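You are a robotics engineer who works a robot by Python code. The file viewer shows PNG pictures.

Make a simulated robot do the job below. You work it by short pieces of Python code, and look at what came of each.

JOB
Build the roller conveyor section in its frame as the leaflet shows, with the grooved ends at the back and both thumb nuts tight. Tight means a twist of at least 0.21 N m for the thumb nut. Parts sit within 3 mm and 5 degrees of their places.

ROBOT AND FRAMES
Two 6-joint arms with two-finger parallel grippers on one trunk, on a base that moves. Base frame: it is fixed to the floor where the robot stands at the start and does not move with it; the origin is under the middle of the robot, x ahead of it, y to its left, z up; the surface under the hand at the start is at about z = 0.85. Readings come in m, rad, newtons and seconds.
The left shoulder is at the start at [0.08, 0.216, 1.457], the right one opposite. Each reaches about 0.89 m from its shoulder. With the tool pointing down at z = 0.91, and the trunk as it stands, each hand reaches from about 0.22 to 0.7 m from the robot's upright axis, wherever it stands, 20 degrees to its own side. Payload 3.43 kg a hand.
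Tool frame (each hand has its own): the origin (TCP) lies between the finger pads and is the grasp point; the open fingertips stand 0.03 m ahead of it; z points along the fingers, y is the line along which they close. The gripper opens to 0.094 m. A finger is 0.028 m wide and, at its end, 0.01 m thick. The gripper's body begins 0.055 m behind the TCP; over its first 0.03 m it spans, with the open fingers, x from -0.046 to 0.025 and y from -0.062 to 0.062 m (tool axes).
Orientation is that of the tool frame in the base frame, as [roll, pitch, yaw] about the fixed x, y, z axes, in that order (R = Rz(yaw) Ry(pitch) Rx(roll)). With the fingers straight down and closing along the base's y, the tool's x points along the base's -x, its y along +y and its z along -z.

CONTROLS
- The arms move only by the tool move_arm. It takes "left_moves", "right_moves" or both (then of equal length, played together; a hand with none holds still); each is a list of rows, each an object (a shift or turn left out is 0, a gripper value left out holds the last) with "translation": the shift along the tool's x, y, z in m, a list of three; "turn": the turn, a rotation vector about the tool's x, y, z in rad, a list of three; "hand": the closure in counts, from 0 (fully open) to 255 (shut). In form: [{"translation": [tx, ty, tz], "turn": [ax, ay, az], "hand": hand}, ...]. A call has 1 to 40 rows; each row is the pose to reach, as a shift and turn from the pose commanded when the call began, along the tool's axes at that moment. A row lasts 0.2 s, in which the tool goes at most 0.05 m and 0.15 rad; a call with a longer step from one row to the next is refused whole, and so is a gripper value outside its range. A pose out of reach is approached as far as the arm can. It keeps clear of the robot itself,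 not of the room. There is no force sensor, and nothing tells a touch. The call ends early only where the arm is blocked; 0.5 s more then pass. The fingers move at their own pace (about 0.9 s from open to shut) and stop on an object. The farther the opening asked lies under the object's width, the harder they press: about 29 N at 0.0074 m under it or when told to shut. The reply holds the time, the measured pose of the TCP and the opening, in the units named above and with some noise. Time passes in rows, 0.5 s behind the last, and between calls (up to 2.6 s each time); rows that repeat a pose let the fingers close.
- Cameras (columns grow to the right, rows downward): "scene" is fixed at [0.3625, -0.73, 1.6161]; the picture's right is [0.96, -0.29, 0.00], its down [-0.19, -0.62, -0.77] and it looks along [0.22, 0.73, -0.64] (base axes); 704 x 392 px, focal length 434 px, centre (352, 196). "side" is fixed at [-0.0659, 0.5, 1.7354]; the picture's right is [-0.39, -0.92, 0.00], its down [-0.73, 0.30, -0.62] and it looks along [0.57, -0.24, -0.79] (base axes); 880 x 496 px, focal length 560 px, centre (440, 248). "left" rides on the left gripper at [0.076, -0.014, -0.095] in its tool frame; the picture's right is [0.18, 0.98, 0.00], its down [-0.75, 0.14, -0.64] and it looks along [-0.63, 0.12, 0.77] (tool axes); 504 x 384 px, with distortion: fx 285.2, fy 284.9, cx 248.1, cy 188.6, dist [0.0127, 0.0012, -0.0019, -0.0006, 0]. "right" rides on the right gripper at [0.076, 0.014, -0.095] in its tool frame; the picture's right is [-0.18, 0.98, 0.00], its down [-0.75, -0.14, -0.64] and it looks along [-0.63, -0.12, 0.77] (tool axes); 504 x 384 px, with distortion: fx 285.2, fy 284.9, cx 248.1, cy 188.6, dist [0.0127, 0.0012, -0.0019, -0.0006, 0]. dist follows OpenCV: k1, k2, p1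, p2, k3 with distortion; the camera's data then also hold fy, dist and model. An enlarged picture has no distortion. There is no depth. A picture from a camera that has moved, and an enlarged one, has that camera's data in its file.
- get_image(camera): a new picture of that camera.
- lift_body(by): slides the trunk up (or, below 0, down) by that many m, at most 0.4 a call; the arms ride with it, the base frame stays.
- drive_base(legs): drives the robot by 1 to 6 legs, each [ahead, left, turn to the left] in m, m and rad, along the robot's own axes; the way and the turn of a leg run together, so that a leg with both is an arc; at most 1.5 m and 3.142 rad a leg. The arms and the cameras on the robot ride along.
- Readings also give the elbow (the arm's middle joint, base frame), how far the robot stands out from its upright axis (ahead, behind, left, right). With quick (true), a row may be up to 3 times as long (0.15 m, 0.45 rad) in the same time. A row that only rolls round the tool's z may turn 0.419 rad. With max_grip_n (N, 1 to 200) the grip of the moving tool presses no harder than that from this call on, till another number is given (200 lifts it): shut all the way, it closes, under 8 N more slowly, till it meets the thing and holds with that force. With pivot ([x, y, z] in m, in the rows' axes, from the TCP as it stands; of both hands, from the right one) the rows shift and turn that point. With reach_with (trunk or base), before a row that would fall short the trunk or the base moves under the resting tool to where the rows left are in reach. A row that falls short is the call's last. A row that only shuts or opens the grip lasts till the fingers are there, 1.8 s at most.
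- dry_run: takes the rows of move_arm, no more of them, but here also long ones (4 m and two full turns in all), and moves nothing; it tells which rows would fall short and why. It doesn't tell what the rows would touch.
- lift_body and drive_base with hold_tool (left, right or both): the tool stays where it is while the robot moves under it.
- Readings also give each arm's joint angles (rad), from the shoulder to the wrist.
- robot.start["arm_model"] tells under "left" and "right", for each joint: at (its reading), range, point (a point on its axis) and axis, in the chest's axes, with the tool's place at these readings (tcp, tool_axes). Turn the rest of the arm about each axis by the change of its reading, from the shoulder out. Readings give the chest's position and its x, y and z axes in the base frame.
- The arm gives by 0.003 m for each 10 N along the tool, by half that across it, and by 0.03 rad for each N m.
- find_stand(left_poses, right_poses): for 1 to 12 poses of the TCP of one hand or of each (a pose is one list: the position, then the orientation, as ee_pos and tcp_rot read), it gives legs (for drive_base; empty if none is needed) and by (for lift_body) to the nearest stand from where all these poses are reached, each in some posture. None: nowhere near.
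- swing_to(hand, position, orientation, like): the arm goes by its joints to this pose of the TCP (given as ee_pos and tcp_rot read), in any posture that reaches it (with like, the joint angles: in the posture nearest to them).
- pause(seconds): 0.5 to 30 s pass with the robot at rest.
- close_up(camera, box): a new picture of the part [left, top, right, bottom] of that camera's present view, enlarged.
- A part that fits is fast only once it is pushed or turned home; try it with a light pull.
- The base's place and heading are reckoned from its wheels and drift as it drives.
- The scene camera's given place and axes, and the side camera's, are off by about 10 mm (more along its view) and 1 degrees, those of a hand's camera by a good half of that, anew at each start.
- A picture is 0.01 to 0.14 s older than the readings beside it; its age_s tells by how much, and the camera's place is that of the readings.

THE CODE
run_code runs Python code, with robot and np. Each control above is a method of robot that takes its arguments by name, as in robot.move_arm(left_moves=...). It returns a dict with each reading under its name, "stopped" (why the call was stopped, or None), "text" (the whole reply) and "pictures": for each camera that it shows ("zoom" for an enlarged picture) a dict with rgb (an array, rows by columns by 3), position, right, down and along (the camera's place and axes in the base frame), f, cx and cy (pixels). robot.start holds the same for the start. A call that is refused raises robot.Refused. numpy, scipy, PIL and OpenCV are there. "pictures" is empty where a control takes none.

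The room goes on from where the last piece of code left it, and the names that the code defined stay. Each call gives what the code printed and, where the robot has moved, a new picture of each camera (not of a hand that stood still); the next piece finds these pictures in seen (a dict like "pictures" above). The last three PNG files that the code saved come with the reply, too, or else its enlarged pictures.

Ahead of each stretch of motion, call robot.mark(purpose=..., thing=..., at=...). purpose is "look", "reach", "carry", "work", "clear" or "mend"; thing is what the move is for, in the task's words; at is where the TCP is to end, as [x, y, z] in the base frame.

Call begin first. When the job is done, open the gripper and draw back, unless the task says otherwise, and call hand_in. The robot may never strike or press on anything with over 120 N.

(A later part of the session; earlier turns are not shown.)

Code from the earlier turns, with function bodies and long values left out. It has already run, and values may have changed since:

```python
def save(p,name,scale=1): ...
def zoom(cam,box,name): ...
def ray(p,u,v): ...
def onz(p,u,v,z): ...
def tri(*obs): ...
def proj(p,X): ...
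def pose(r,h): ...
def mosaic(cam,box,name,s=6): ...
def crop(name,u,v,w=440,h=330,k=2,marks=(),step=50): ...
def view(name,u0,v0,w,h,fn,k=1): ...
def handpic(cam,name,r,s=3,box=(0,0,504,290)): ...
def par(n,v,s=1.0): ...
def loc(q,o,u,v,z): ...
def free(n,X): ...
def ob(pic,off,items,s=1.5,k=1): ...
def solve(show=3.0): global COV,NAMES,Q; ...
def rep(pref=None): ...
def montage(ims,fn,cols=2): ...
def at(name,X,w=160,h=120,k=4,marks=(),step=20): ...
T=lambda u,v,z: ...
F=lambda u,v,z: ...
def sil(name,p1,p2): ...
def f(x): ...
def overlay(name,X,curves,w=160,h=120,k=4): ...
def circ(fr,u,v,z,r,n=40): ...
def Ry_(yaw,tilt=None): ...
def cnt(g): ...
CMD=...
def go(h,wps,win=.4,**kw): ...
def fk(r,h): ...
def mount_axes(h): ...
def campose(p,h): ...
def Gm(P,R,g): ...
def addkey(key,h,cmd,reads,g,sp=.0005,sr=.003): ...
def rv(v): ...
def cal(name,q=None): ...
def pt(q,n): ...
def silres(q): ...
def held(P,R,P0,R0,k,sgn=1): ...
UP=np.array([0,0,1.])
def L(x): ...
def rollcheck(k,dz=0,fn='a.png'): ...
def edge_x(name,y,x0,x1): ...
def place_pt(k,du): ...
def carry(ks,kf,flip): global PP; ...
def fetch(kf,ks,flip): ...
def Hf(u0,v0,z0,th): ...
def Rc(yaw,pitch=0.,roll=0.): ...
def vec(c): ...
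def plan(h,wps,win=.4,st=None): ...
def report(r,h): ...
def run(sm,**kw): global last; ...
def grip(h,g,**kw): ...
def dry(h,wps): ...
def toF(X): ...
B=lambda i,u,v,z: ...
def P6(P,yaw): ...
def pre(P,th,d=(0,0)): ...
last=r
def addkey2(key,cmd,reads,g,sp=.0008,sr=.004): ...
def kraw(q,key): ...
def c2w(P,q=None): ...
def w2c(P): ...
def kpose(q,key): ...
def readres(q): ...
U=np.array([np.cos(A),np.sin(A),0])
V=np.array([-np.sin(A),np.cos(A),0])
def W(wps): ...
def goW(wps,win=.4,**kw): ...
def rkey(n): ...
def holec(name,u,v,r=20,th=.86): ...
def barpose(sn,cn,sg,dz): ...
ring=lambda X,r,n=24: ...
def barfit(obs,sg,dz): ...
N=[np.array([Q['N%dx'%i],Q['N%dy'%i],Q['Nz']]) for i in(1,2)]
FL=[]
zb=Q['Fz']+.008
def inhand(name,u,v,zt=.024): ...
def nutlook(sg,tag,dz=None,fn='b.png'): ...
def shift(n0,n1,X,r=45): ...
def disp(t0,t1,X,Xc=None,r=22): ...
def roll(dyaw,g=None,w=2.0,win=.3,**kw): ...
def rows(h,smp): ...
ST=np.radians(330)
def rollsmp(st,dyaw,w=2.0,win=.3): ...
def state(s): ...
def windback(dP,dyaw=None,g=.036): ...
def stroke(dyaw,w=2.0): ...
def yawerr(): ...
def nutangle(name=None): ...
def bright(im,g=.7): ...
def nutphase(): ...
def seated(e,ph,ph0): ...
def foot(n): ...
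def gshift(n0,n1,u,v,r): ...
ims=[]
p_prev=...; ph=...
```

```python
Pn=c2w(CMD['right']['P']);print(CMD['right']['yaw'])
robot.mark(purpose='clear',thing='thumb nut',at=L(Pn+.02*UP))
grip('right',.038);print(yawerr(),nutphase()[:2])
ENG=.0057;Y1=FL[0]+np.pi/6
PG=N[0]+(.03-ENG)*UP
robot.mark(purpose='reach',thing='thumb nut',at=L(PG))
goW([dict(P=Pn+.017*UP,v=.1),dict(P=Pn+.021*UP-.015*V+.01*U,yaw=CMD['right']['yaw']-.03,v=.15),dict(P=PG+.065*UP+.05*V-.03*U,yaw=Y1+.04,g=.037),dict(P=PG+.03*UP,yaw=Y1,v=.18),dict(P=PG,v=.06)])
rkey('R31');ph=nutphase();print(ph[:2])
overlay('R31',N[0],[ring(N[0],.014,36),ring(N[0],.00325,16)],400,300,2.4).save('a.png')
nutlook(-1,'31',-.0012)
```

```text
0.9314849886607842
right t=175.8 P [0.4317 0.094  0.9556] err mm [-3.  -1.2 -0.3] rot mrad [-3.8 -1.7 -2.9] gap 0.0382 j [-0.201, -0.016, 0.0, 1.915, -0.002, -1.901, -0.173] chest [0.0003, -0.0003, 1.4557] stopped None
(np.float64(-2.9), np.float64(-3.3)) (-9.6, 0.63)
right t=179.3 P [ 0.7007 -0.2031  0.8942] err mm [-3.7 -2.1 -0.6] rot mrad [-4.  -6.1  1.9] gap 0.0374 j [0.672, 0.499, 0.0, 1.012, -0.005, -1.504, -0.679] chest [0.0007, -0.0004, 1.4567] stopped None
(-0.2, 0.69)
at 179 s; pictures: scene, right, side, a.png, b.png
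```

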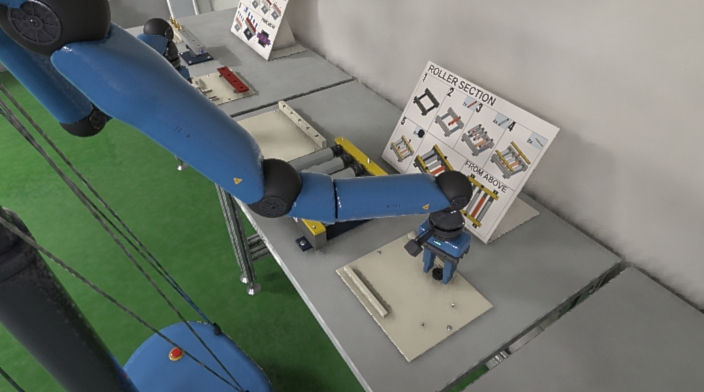

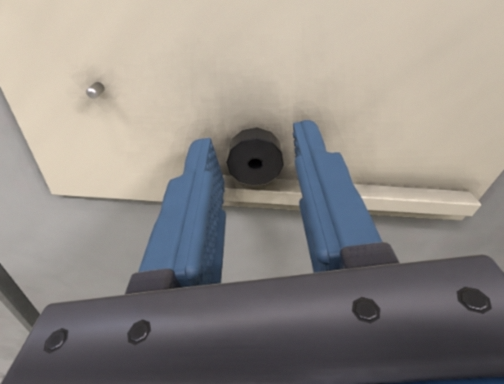

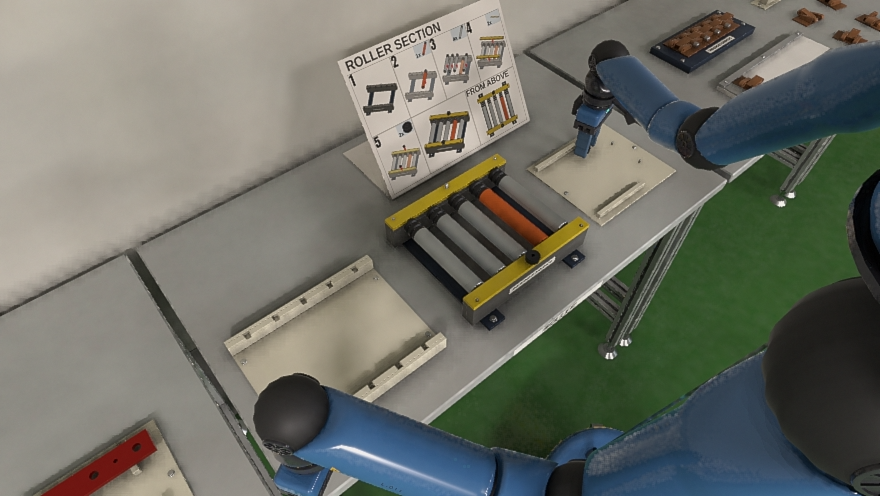

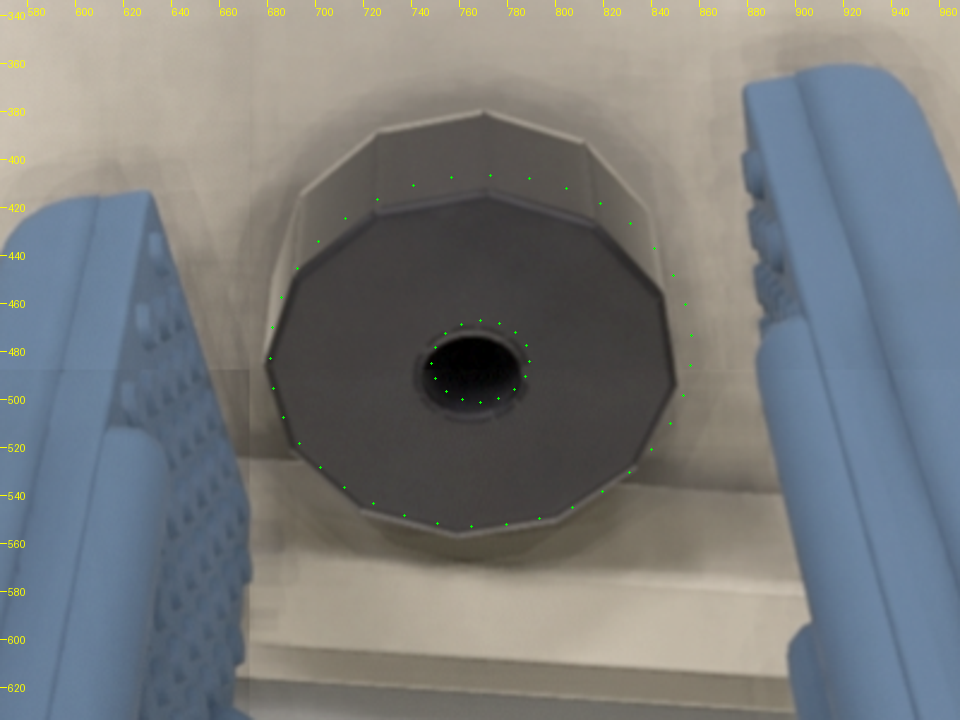

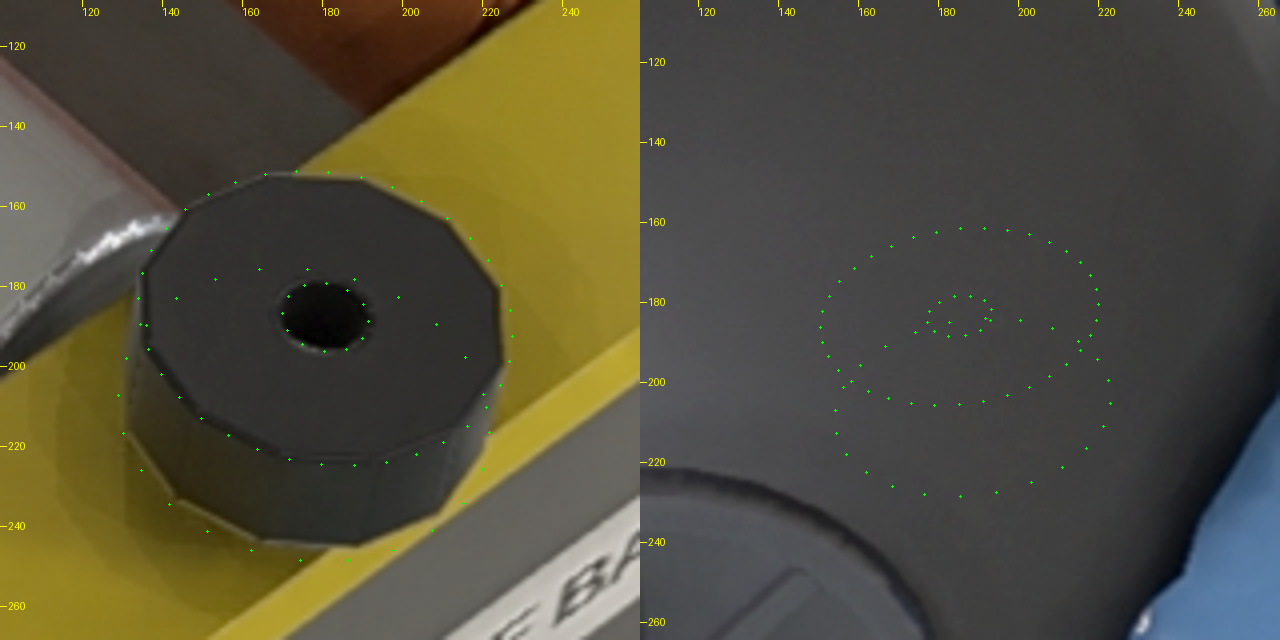

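```python
grip('right',.015)
ZT=Q['Fz']+Q['Fstud']+.018+.03-.0062
SF=F(Q['FHp']-.0005,.0002,ZT)
Y0=.555+.008+2.87+Q['wa']
robot.mark(purpose='carry',thing='thumb nut',at=L(SF-.008*UP))
wp=[dict(P=PG+.02*UP,v=.1),dict(P=PG+.065*UP+.02*V,yaw=Y1+.25),dict(P=PG+.09*UP+.08*V+.005*U,yaw=Y1+.8),dict(P=SF+.016*UP-.015*V,yaw=Y0-.1),dict(P=SF+.011*UP,yaw=Y0,v=.08),dict(P=SF+.004*UP,v=.04)]
t=robot.dry_run(right_moves=rows('right',plan('right',W(wp))))['text'];print(t,ZT)
if t.startswith('every'):
    goW(wp);print([l for l in last['text'].split('\n') if 'allow' in l])
    rkey('R32');nutlook(1,'32',.014)
    Xs=F(Q['FHp'],0,Q['Fz']+.008)
    cv=[ring(Xs,.003,24),ring(Xs+.032*UP,.00325,16)]
    montage([overlay('R32',Xs+.02*UP,cv,240,240,3)]+[overlay('R32',F(Q['FHp'],k*Q['FWp'],zb),[ring(F(Q['FHp'],k*Q['FWp'],zb),.003,16),ring(F(Q['FHp'],k*Q['FWp'],Q['Fz']+Q['Fpin']),.0012,8)],120,120,4) for k in(1,-1)],'a.png',3)
```

```text
right t=180.1 P [ 0.701  -0.203   0.8941] err mm [-3.4 -2.  -0.7] rot mrad [-5.7 -7.1  1.9] gap 0.0259 j [0.672, 0.501, 0.0, 1.009, -0.005, -1.503, -0.679] chest [0.0004, -0.0004, 1.4567] stopped None
every row is in reach 0.9698285431981285
right t=185.3 P [0.6653 0.1628 0.9738] err mm [-2.1 -1.2  0.4] rot mrad [-4.4 -1.3 -0.4] gap 0.0258 j [-0.009, 0.66, 0.0, 0.984, -0.005, -1.644, -2.869] chest [0.0004, -0.0003, 1.4567] stopped None
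["right joints allow a turn about the tool's z of: [5.76, 0.0]"]
at 185 s; pictures: scene, right, side, b.png
```

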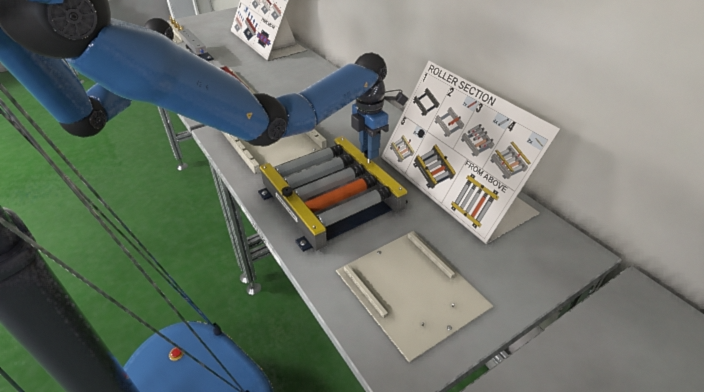

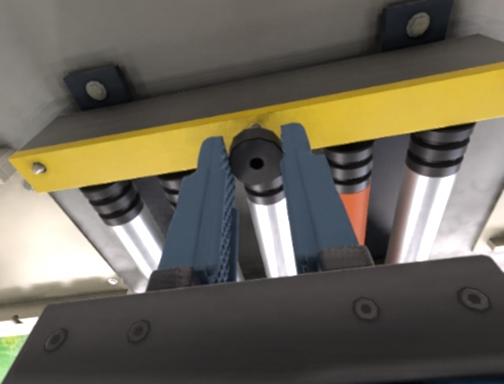

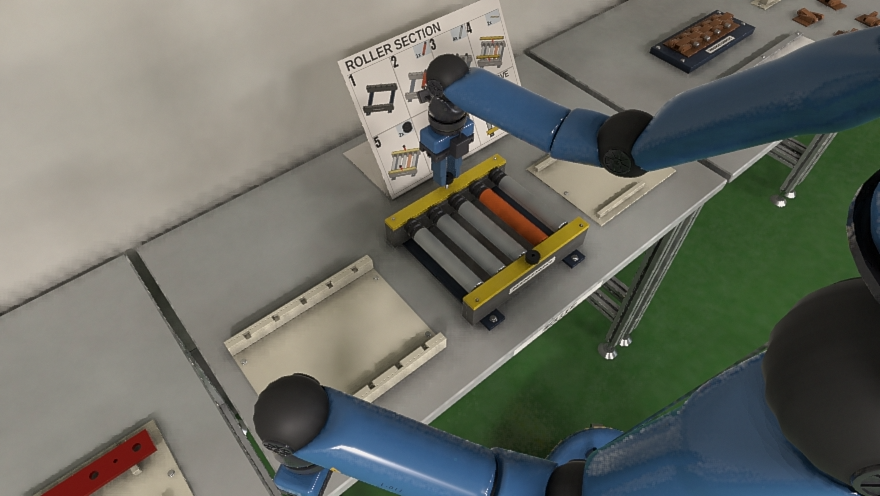

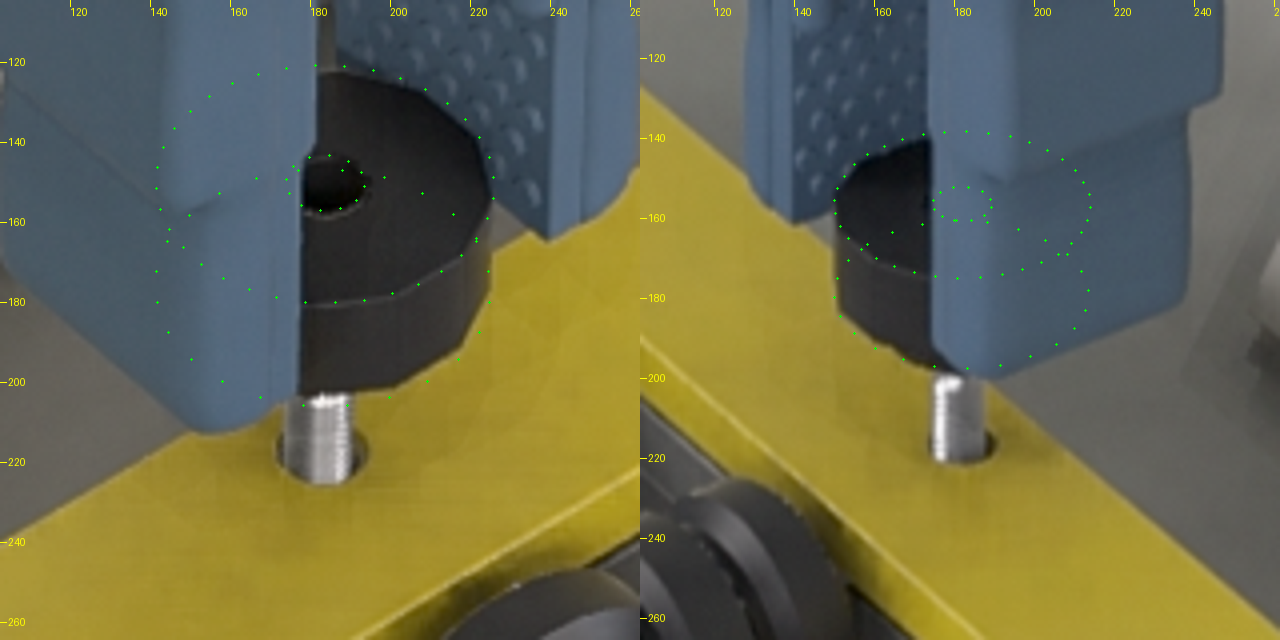

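```python
SF=SF+.0004*U
goW([dict(P=SF+.002*UP,t=.2),dict(P=SF-.0087*UP,v=.015)])
nutlook(1,'33',.0028);ph=nutphase();print(ph[:2],yawerr());ph[2].save('a.png')
```

```text
right t=186.8 P [0.6659 0.1624 0.9634] err mm [-1.9 -1.7  2.7] rot mrad [-2.2 -1.7 -0.4] gap 0.0254 j [-0.007, 0.663, 0.0, 0.944, -0.003, -1.606, -2.869] chest [-0.0004, -0.0002, 1.4563] stopped None
(1.2, 0.23) (np.float64(-0.4), np.float64(0.0))
at 187 s; pictures: scene, right, side, b.png, a.png
```

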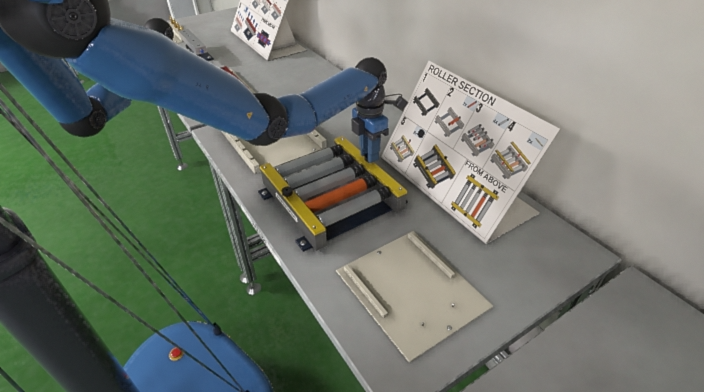

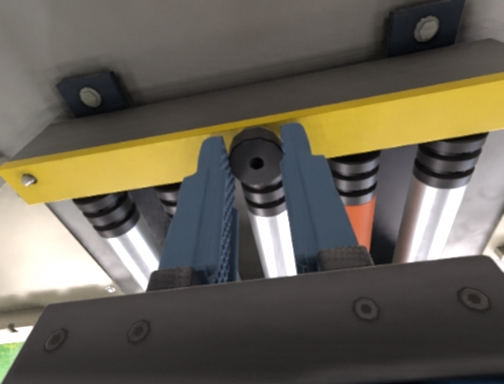

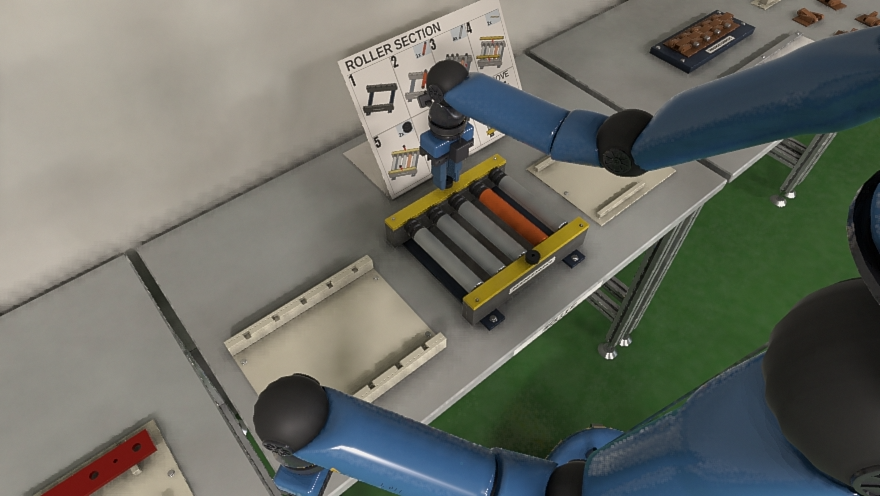

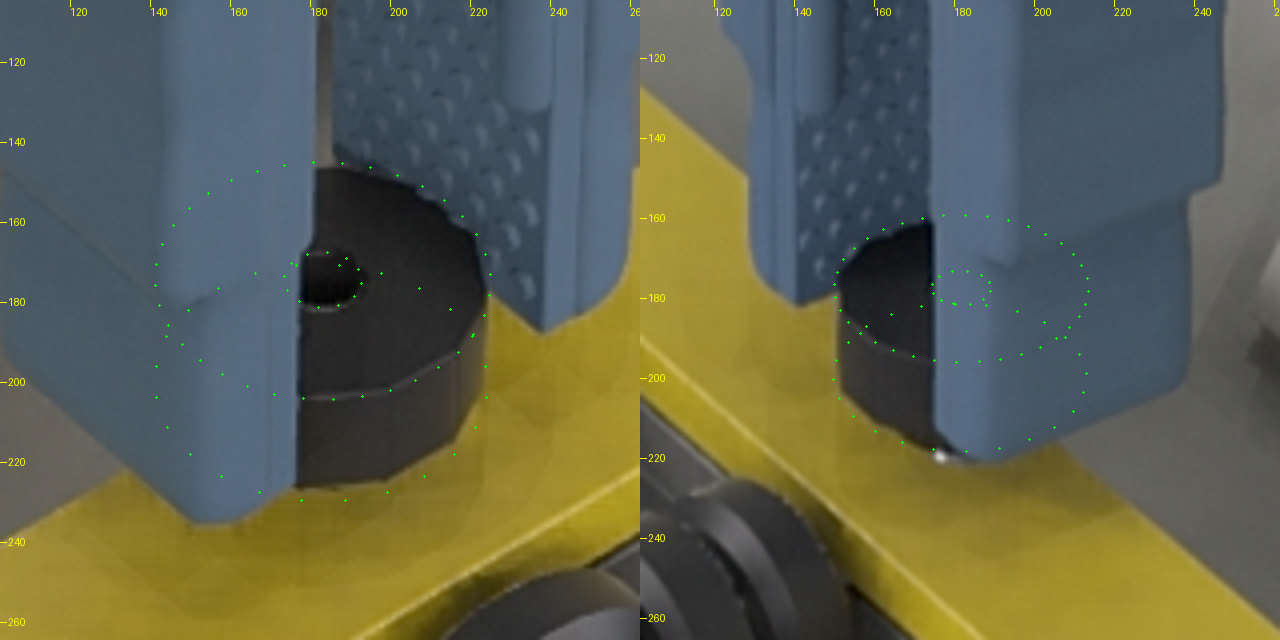

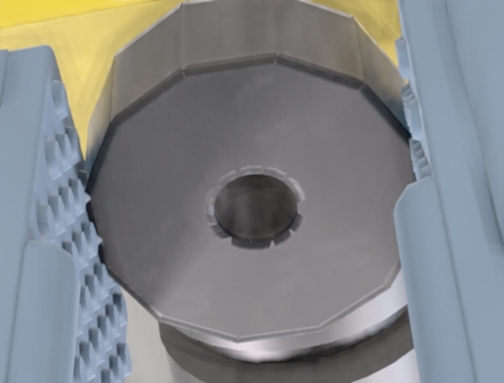

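```python
robot.mark(purpose='work',thing='thumb nut',at=L(SF-.012*UP))
roll(-ST,g=0.);ph=nutphase();print(yawerr(),ph[:2]);ims=[ph[2]]
nutlook(1,'34',.0019,'c.png')
def cycle(dz,back=ST,fwd=ST,w=2.0):
    wb=windback(-dz*UP,back);s0=wb[-1].copy();s0[4]=0.
    run({'right':np.vstack([wb,s0,rollsmp(state(s0),-fwd,w)])})
cycle(.0012);ph=nutphase();print(yawerr(),ph[:2]);ims.append(ph[2])
nutlook(1,'35',.001);montage(ims,'a.png')
```

```text
right t=190.4 P [0.6646 0.1628 0.9616] err mm [-3.2 -1.3  0.9] rot mrad [  1.1  -3.2 -10. ] gap 0.0253 j [-0.007, 0.661, 0.0, 0.944, -0.002, -1.602, 2.896] chest [-0.0003, -0.0, 1.4562] stopped None
(np.float64(-10.0), np.float64(-5.5)) (3.7, 0.35)
right t=198.8 P [0.6645 0.1631 0.9589] err mm [-3.3 -1.  -0.6] rot mrad [-4.6 -0.6 -2. ] gap 0.0264 j [-0.007, 0.661, 0.0, 0.934, -0.003, -1.597, 2.89] chest [0.0018, 0.001, 1.4568] stopped None
(np.float64(-2.0), np.float64(0.1)) (3.2, 0.47)
at 199 s; pictures: scene, right, side, c.png, b.png, a.png
```

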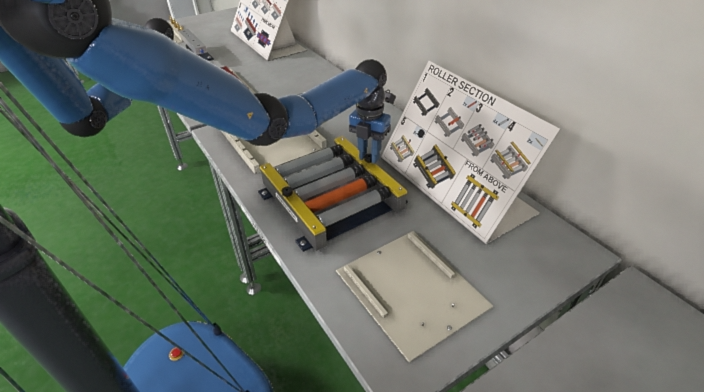

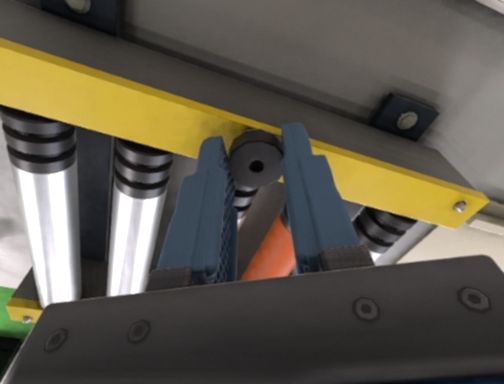

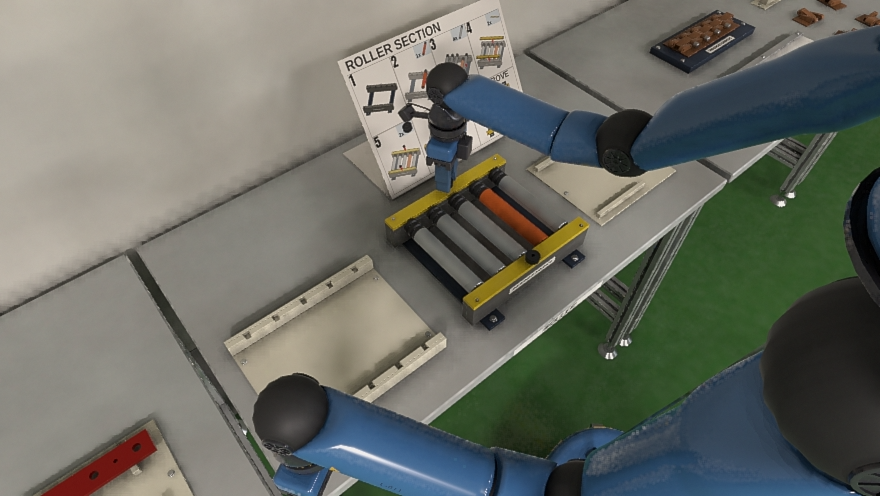

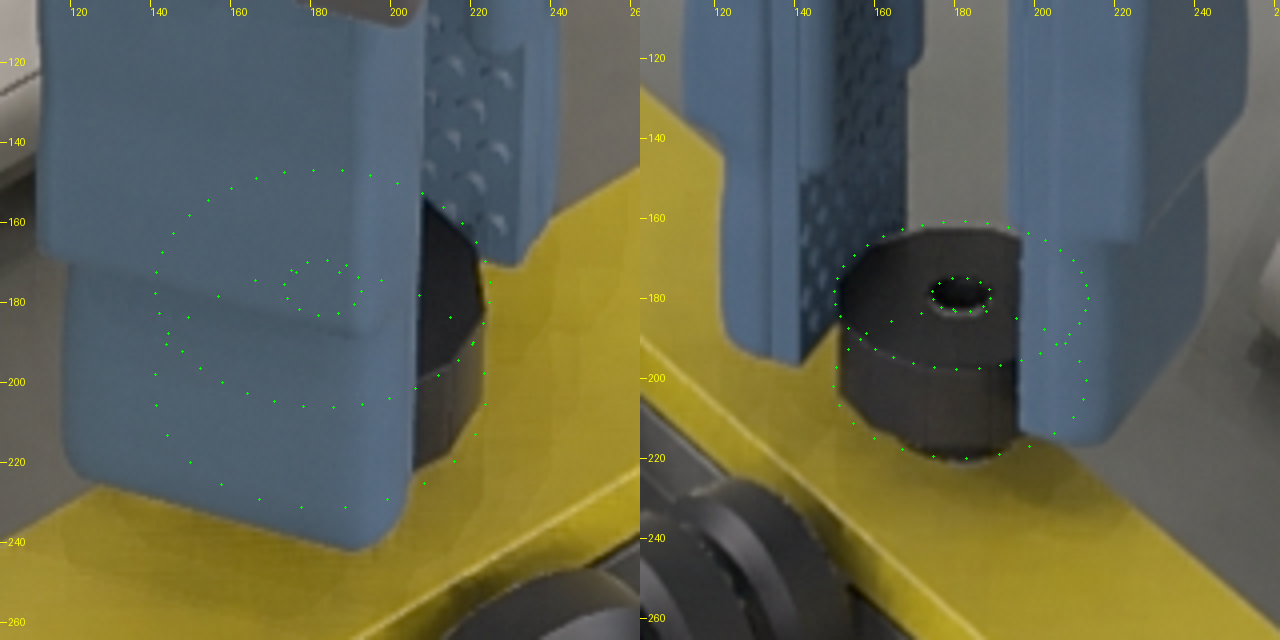

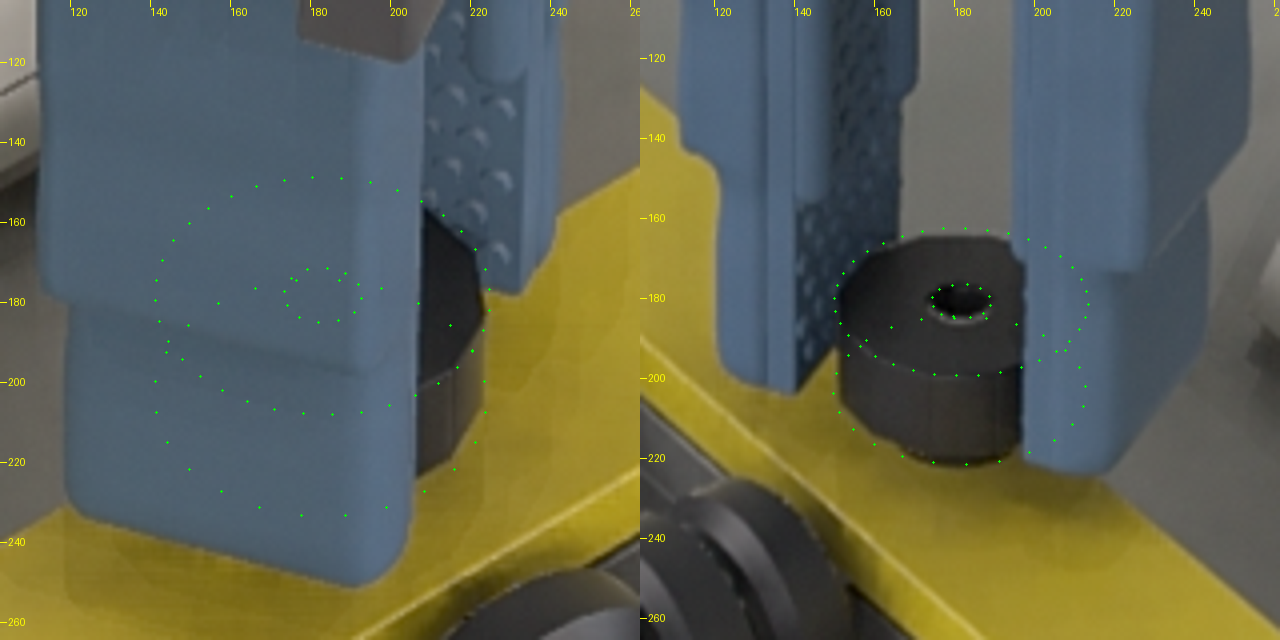

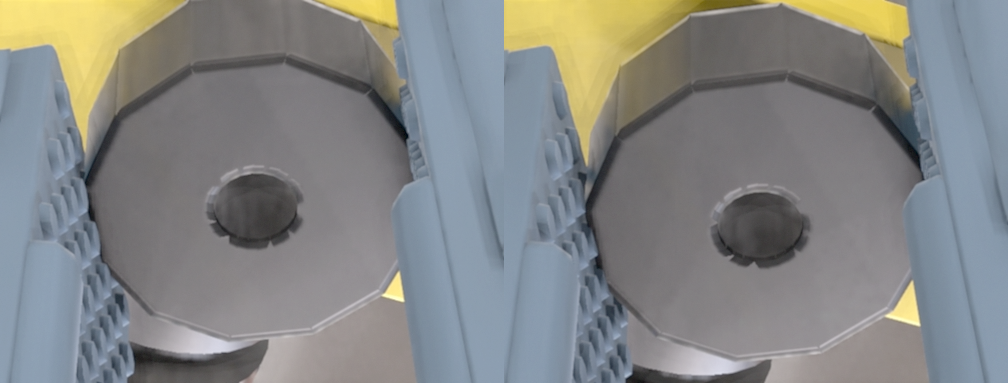

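```python
b=np.radians(327)
cycle(.0009,b,b);ph=nutphase();print(yawerr(),ph[:2]);ims=[ph[2]]
b=np.radians(330-np.clip(ph[0],0,4))
cycle(.0009,b,b);ph=nutphase();print(yawerr(),ph[:2]);ims.append(ph[2])
nutlook(1,'36',-.0008);montage(ims,'a.png')
```

```text
right t=207.4 P [0.6646 0.163  0.9586] err mm [-3.2 -1.1  0. ] rot mrad [-1.1  3.2 -9. ] gap 0.0268 j [-0.005, 0.667, 0.0, 0.92, 0.002, -1.59, 2.894] chest [-0.0005, 0.0007, 1.4571] stopped None
(np.float64(-9.0), np.float64(-4.2)) (0.1, 0.49)
right t=216.1 P [0.665  0.1622 0.9562] err mm [-2.8 -1.9 -1.5] rot mrad [-3.2 -0.5 -6. ] gap 0.0257 j [-0.009, 0.658, 0.0, 0.934, -0.003, -1.592, 2.896] chest [0.0006, -0.0002, 1.455] stopped None
(np.float64(-6.0), np.float64(-7.1)) (1.4, 0.49)
at 216 s; pictures: scene, side, b.png, a.png
```

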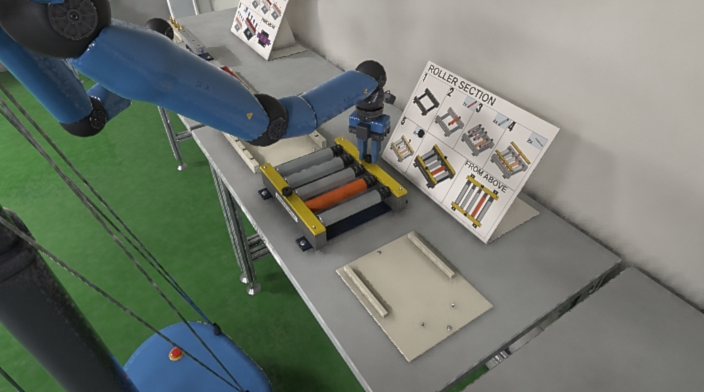

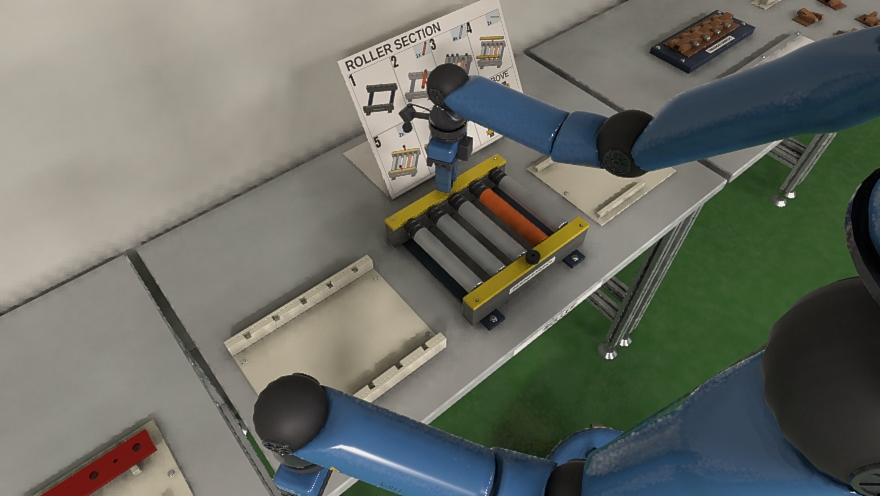

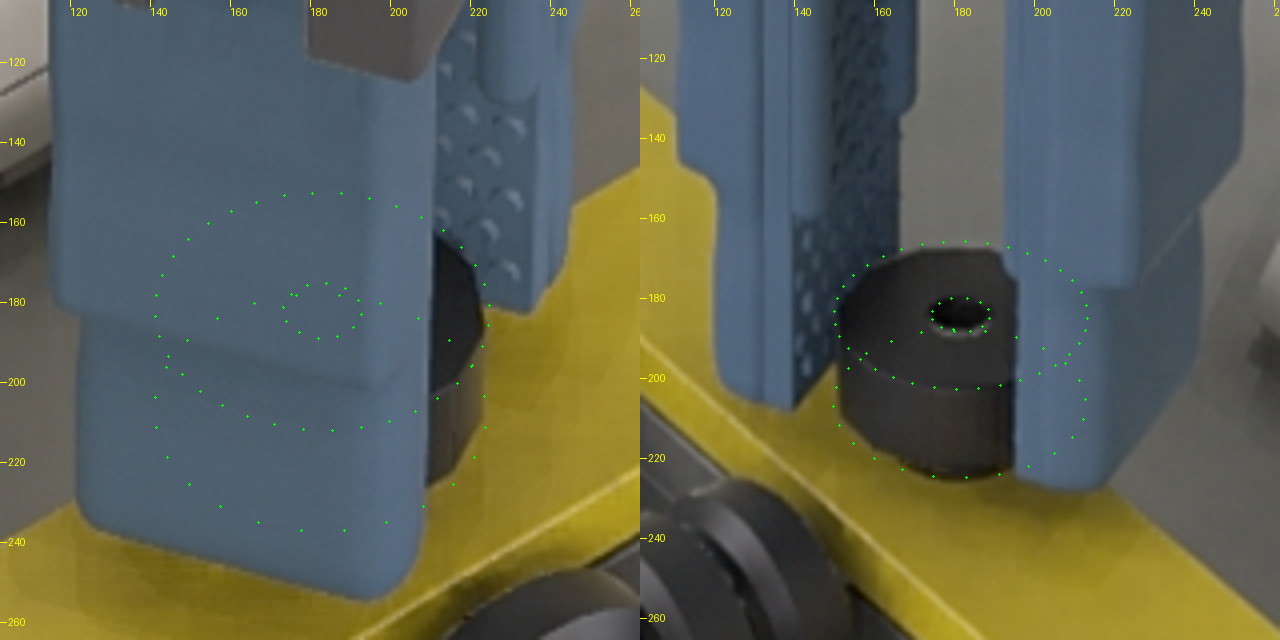

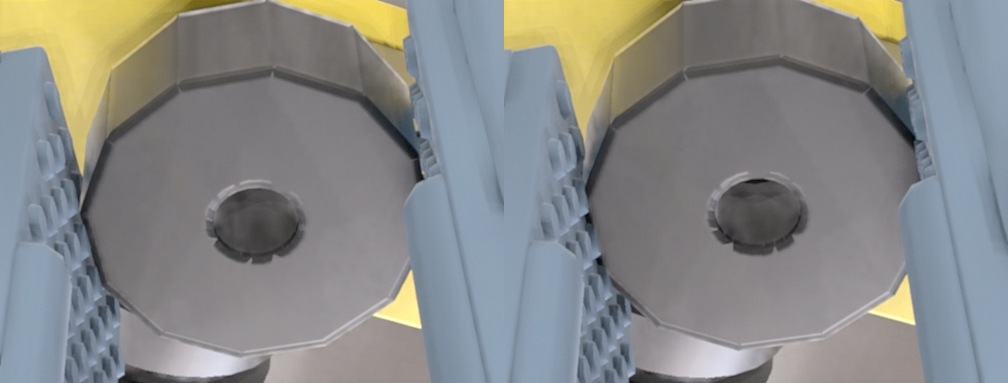

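```python
cycle(.0005,np.radians(269),np.radians(130),1.5);e=yawerr();ph=nutphase();print(e,ph[:2]);ims=[ph[2]];p_prev=ph[0]
for i in range(5):
    if np.mean(e)>13: break
    a=25 if np.mean(e)<6 else 15
    run({'right':rollsmp(CMD['right'],-np.radians(a),.6)});e=yawerr();ph=nutphase();ims.append(ph[2])
    adv=a+((ph[0]-p_prev+15)%30-15);p_prev=ph[0];print(e,ph[:2],'step',a,'nut advanced',round(adv,1))
    if abs(adv-a)>7: break
montage(ims,'a.png',3);nutlook(1,'37',-.0012)
```

```text
right t=223.0 P [0.6645 0.162  0.9571] err mm [-3.3 -2.1 -0.1] rot mrad [-0.3 -3.   4.2] gap 0.0257 j [-0.007, 0.665, 0.0, 0.923, -0.002, -1.587, 0.459] chest [-0.0016, -0.0001, 1.4563] stopped None
(np.float64(4.2), np.float64(4.7)) (1.4, 0.75)
right t=224.5 P [0.6645 0.1619 0.9571] err mm [-3.3 -2.2 -0.1] rot mrad [-2.2 -1.4  7.3] gap 0.0257 j [-0.007, 0.661, 0.0, 0.927, -0.002, -1.59, 0.892] chest [-0.0003, -0.0003, 1.4572] stopped None
(np.float64(7.3), np.float64(8.1)) (1.5, 0.74) step 25 nut advanced 25.1
right t=225.5 P [0.6644 0.1618 0.9571] err mm [-3.4 -2.3 -0.1] rot mrad [-1.6 -1.3  6.1] gap 0.0257 j [-0.007, 0.661, 0.0, 0.927, -0.002, -1.59, 1.152] chest [-0.0003, -0.0004, 1.4572] stopped None
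(np.float64(6.1), np.float64(10.7)) (1.4, 0.76) step 15 nut advanced 14.9
right t=226.6 P [0.6644 0.1618 0.9571] err mm [-3.4 -2.3 -0.1] rot mrad [-1.9 -0.9  5.9] gap 0.0257 j [-0.007, 0.661, 0.0, 0.929, -0.002, -1.59, 1.417] chest [-0.0003, -0.0004, 1.4572] stopped None
(np.float64(5.9), np.float64(7.1)) (0.9, 0.73) step 15 nut advanced 14.5
right t=227.6 P [0.6643 0.1617 0.9571] err mm [-3.5 -2.4 -0.1] rot mrad [-1.2  0.1  9.7] gap 0.0257 j [-0.007, 0.661, 0.0, 0.929, -0.002, -1.59, 1.674] chest [-0.0003, -0.0004, 1.4572] stopped None
(np.float64(9.7), np.float64(11.3)) (1.1, 0.67) step 15 nut advanced 15.2
right t=228.8 P [0.6642 0.1619 0.957 ] err mm [-3.6 -2.2 -0.2] rot mrad [-6.8 -1.9  6.5] gap 0.0256 j [-0.009, 0.663, 0.0, 0.923, -0.007, -1.59, 1.941] chest [0.0001, -0.0001, 1.4559] stopped None
(np.float64(6.5), np.float64(9.2)) (1.1, 0.62) step 15 nut advanced 15.0
at 229 s; pictures: scene, right, side, a.png, b.png
```

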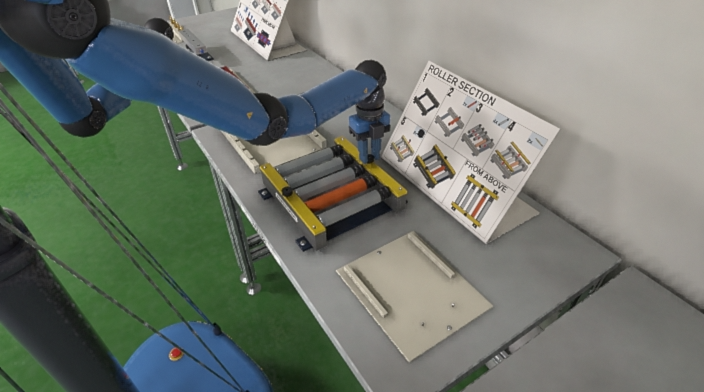

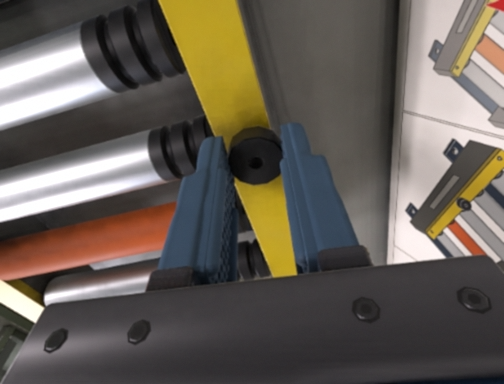

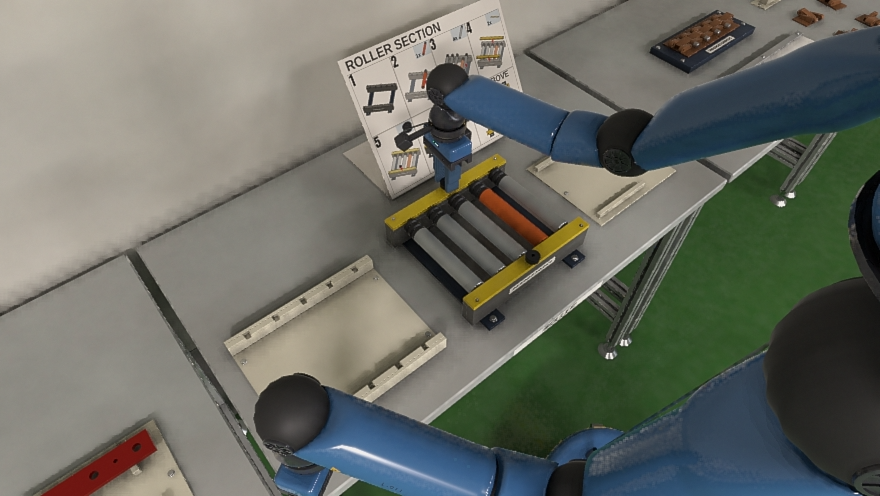

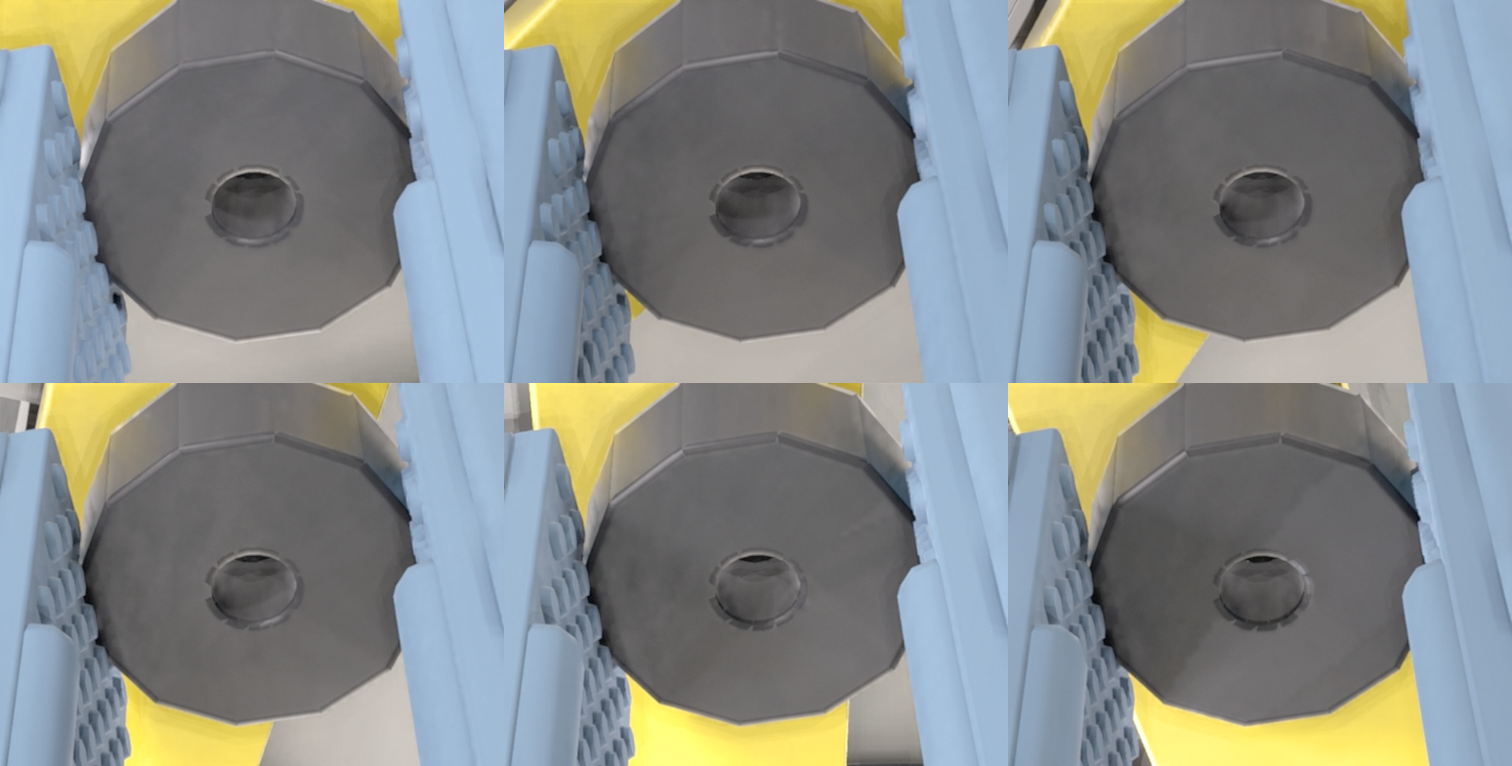

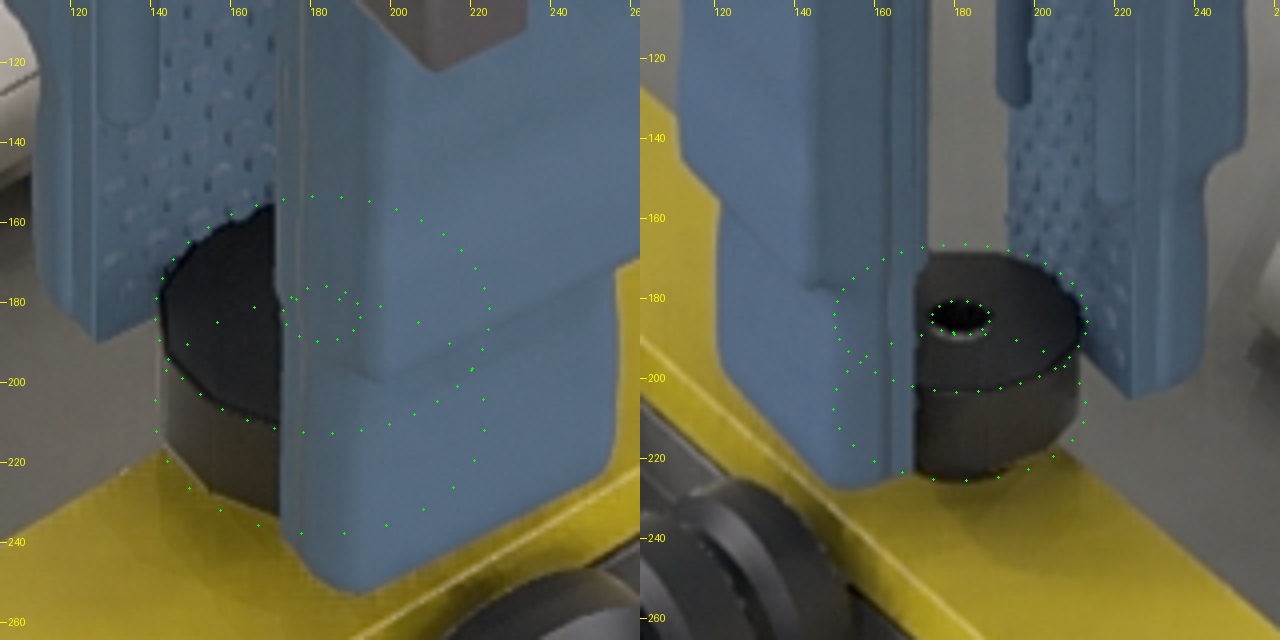

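```python
ims=[]
for i in range(3):
    a=17.5
    run({'right':rollsmp(CMD['right'],-np.radians(a),.6)});e=yawerr();ph=nutphase();ims.append(ph[2])
    adv=a+((ph[0]-p_prev+15)%30-15);p_prev=ph[0];print(e,ph[:2],'step',a,'nut advanced',round(adv,1))
    if abs(adv-a)>7 or np.mean(e)>14: break
montage(ims,'a.png',3);nutlook(1,'38',-.0012)
print(gshift('C37','C38',181,184,8))
```

```text
right t=230.0 P [0.6642 0.1624 0.957 ] err mm [-3.6 -1.7 -0.2] rot mrad [-5. -0. 12.] gap 0.0262 j [-0.007, 0.665, 0.0, 0.92, -0.002, -1.588, 2.239] chest [-0.0003, 0.0002, 1.4559] stopped None
(np.float64(12.0), np.float64(14.0)) (-1.6, 0.58) step 17.5 nut advanced 14.8
right t=231.7 P [0.6643 0.1621 0.9572] err mm [-3.5 -2.   0. ] rot mrad [ 1.6 -1.4 -1.6] gap 0.0267 j [-0.005, 0.656, 0.0, 0.939, 0.002, -1.592, 2.555] chest [0.0011, -0.0006, 1.4565] stopped None
(np.float64(-1.6), np.float64(3.1)) (11.2, 0.61) step 17.5 nut advanced 30.3
(np.float64(-0.125), np.float64(0.0), 0.97)
at 232 s; pictures: scene, right, side, a.png, b.png
```

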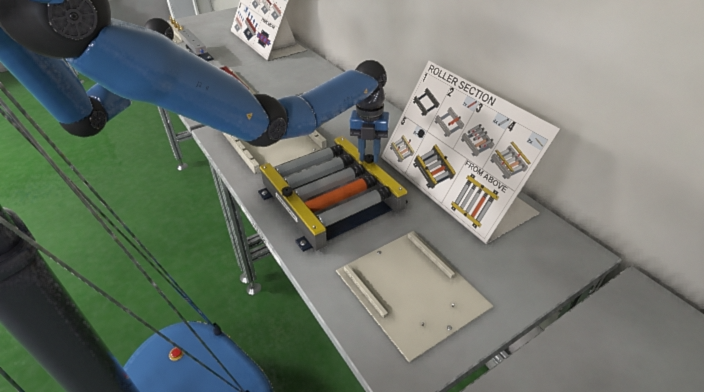

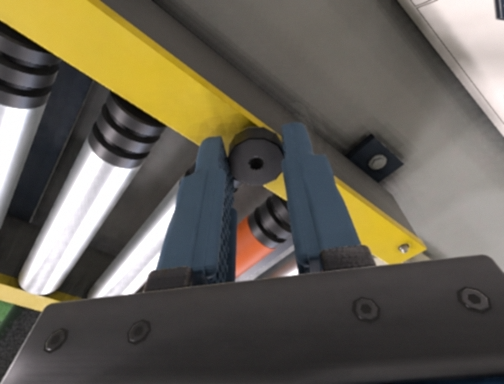

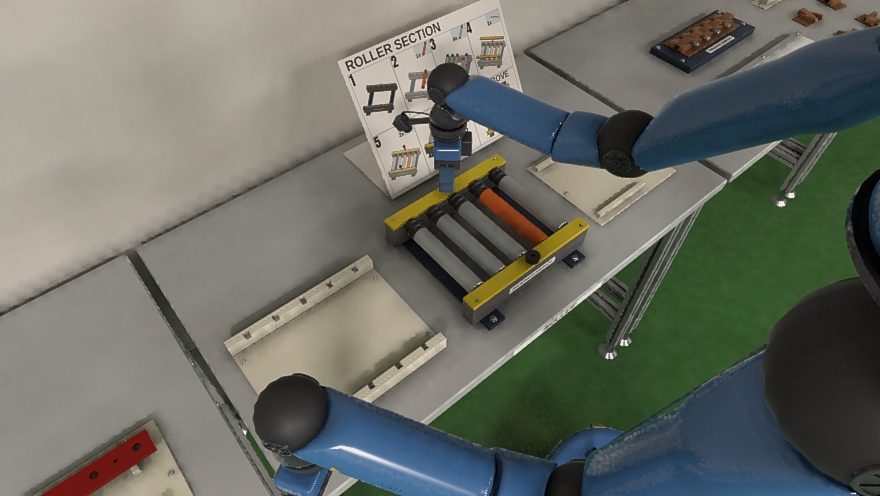

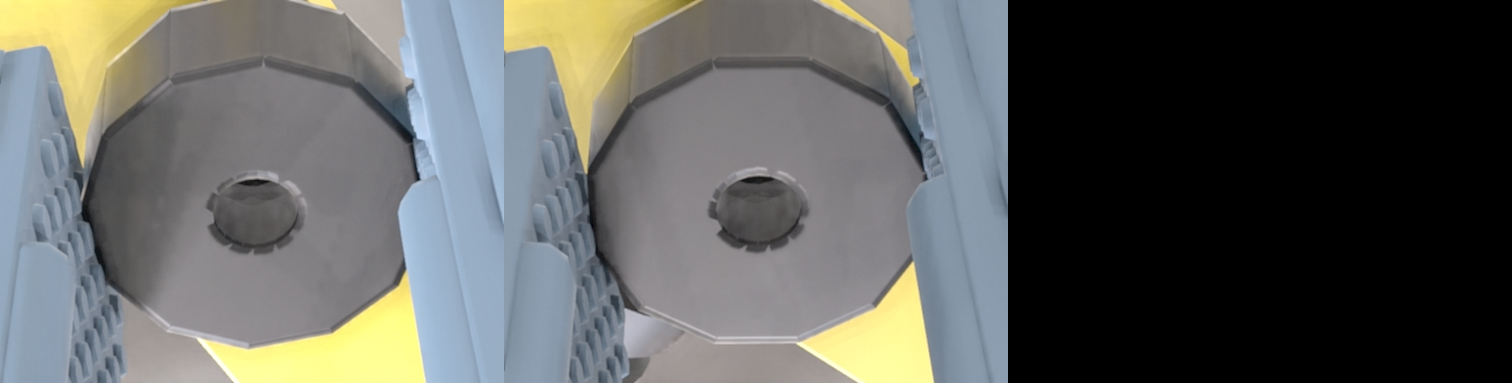

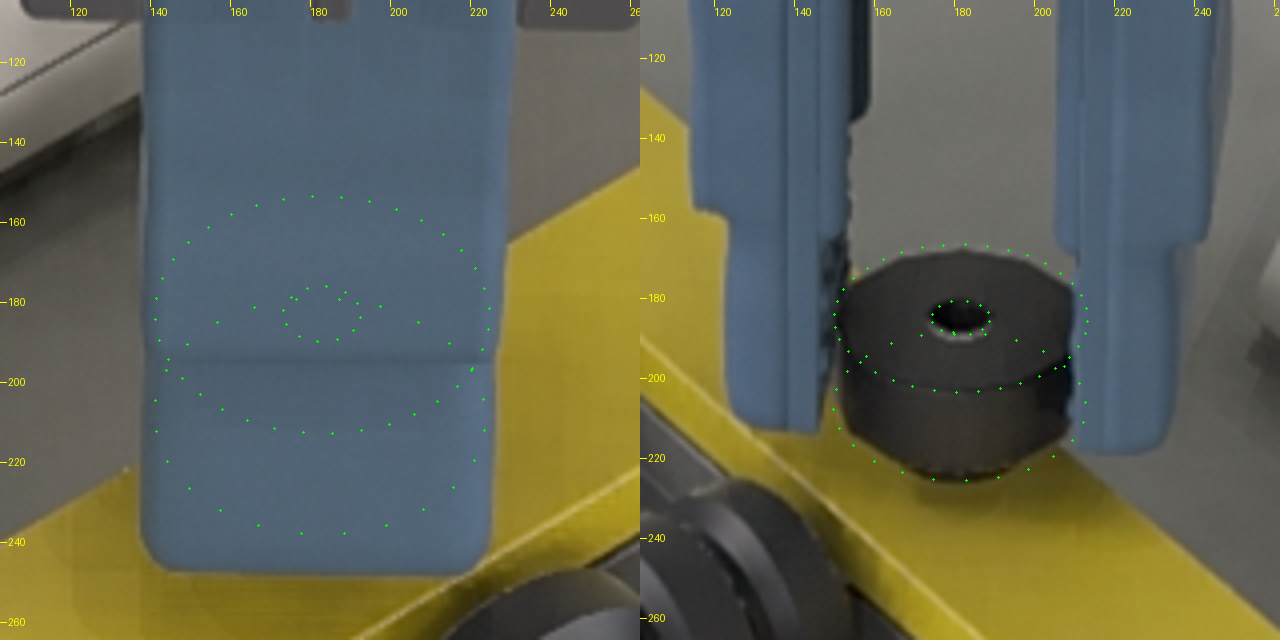

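```python
Pn=c2w(CMD['right']['P']);PE=np.array([.64,-.17,1.0])
robot.mark(purpose='clear',thing='thumb nut',at=L(PE))
ph_before=ph[0]
grip('right',.04);print(yawerr(),nutphase()[:2])
wp=[dict(P=Pn+.025*UP,v=.1),dict(P=Pn+.045*UP-.03*V-.01*U,g=.06),dict(P=PE,yaw=CMD['right']['yaw']+.8,g=.094)]
t=robot.dry_run(right_moves=rows('right',plan('right',W(wp))))['text'];print(t)
if t.startswith('every'): goW(wp)
mosaic('side',[375,140,600,335],'SE');mosaic('scene',[250,130,420,260],'CE')
view('SE',0,0,1350,1170,'a.png');view('CE',0,0,1020,780,'b.png')
```

```text
right t=233.3 P [0.6633 0.1623 0.9579] err mm [-4.5 -1.8  0.7] rot mrad [ 0.7 -1.  -1.6] gap 0.041 j [-0.007, 0.656, 0.0, 0.944, 0.002, -1.597, 2.555] chest [0.0007, -0.001, 1.4565] stopped None
(np.float64(-1.6), np.float64(1.5)) (11.7, 0.57)
every row is in reach
right t=236.3 P [ 0.6377 -0.1726  0.9996] err mm [-4.5 -2.2  0. ] rot mrad [ 2.4 -6.2 -5.2] gap 0.0929 j [0.625, 0.312, 0.0, 1.634, 0.002, -1.939, 1.134] chest [0.0007, -0.001, 1.4565] stopped None
at 236 s; pictures: scene, right, side, a.png, b.png
```

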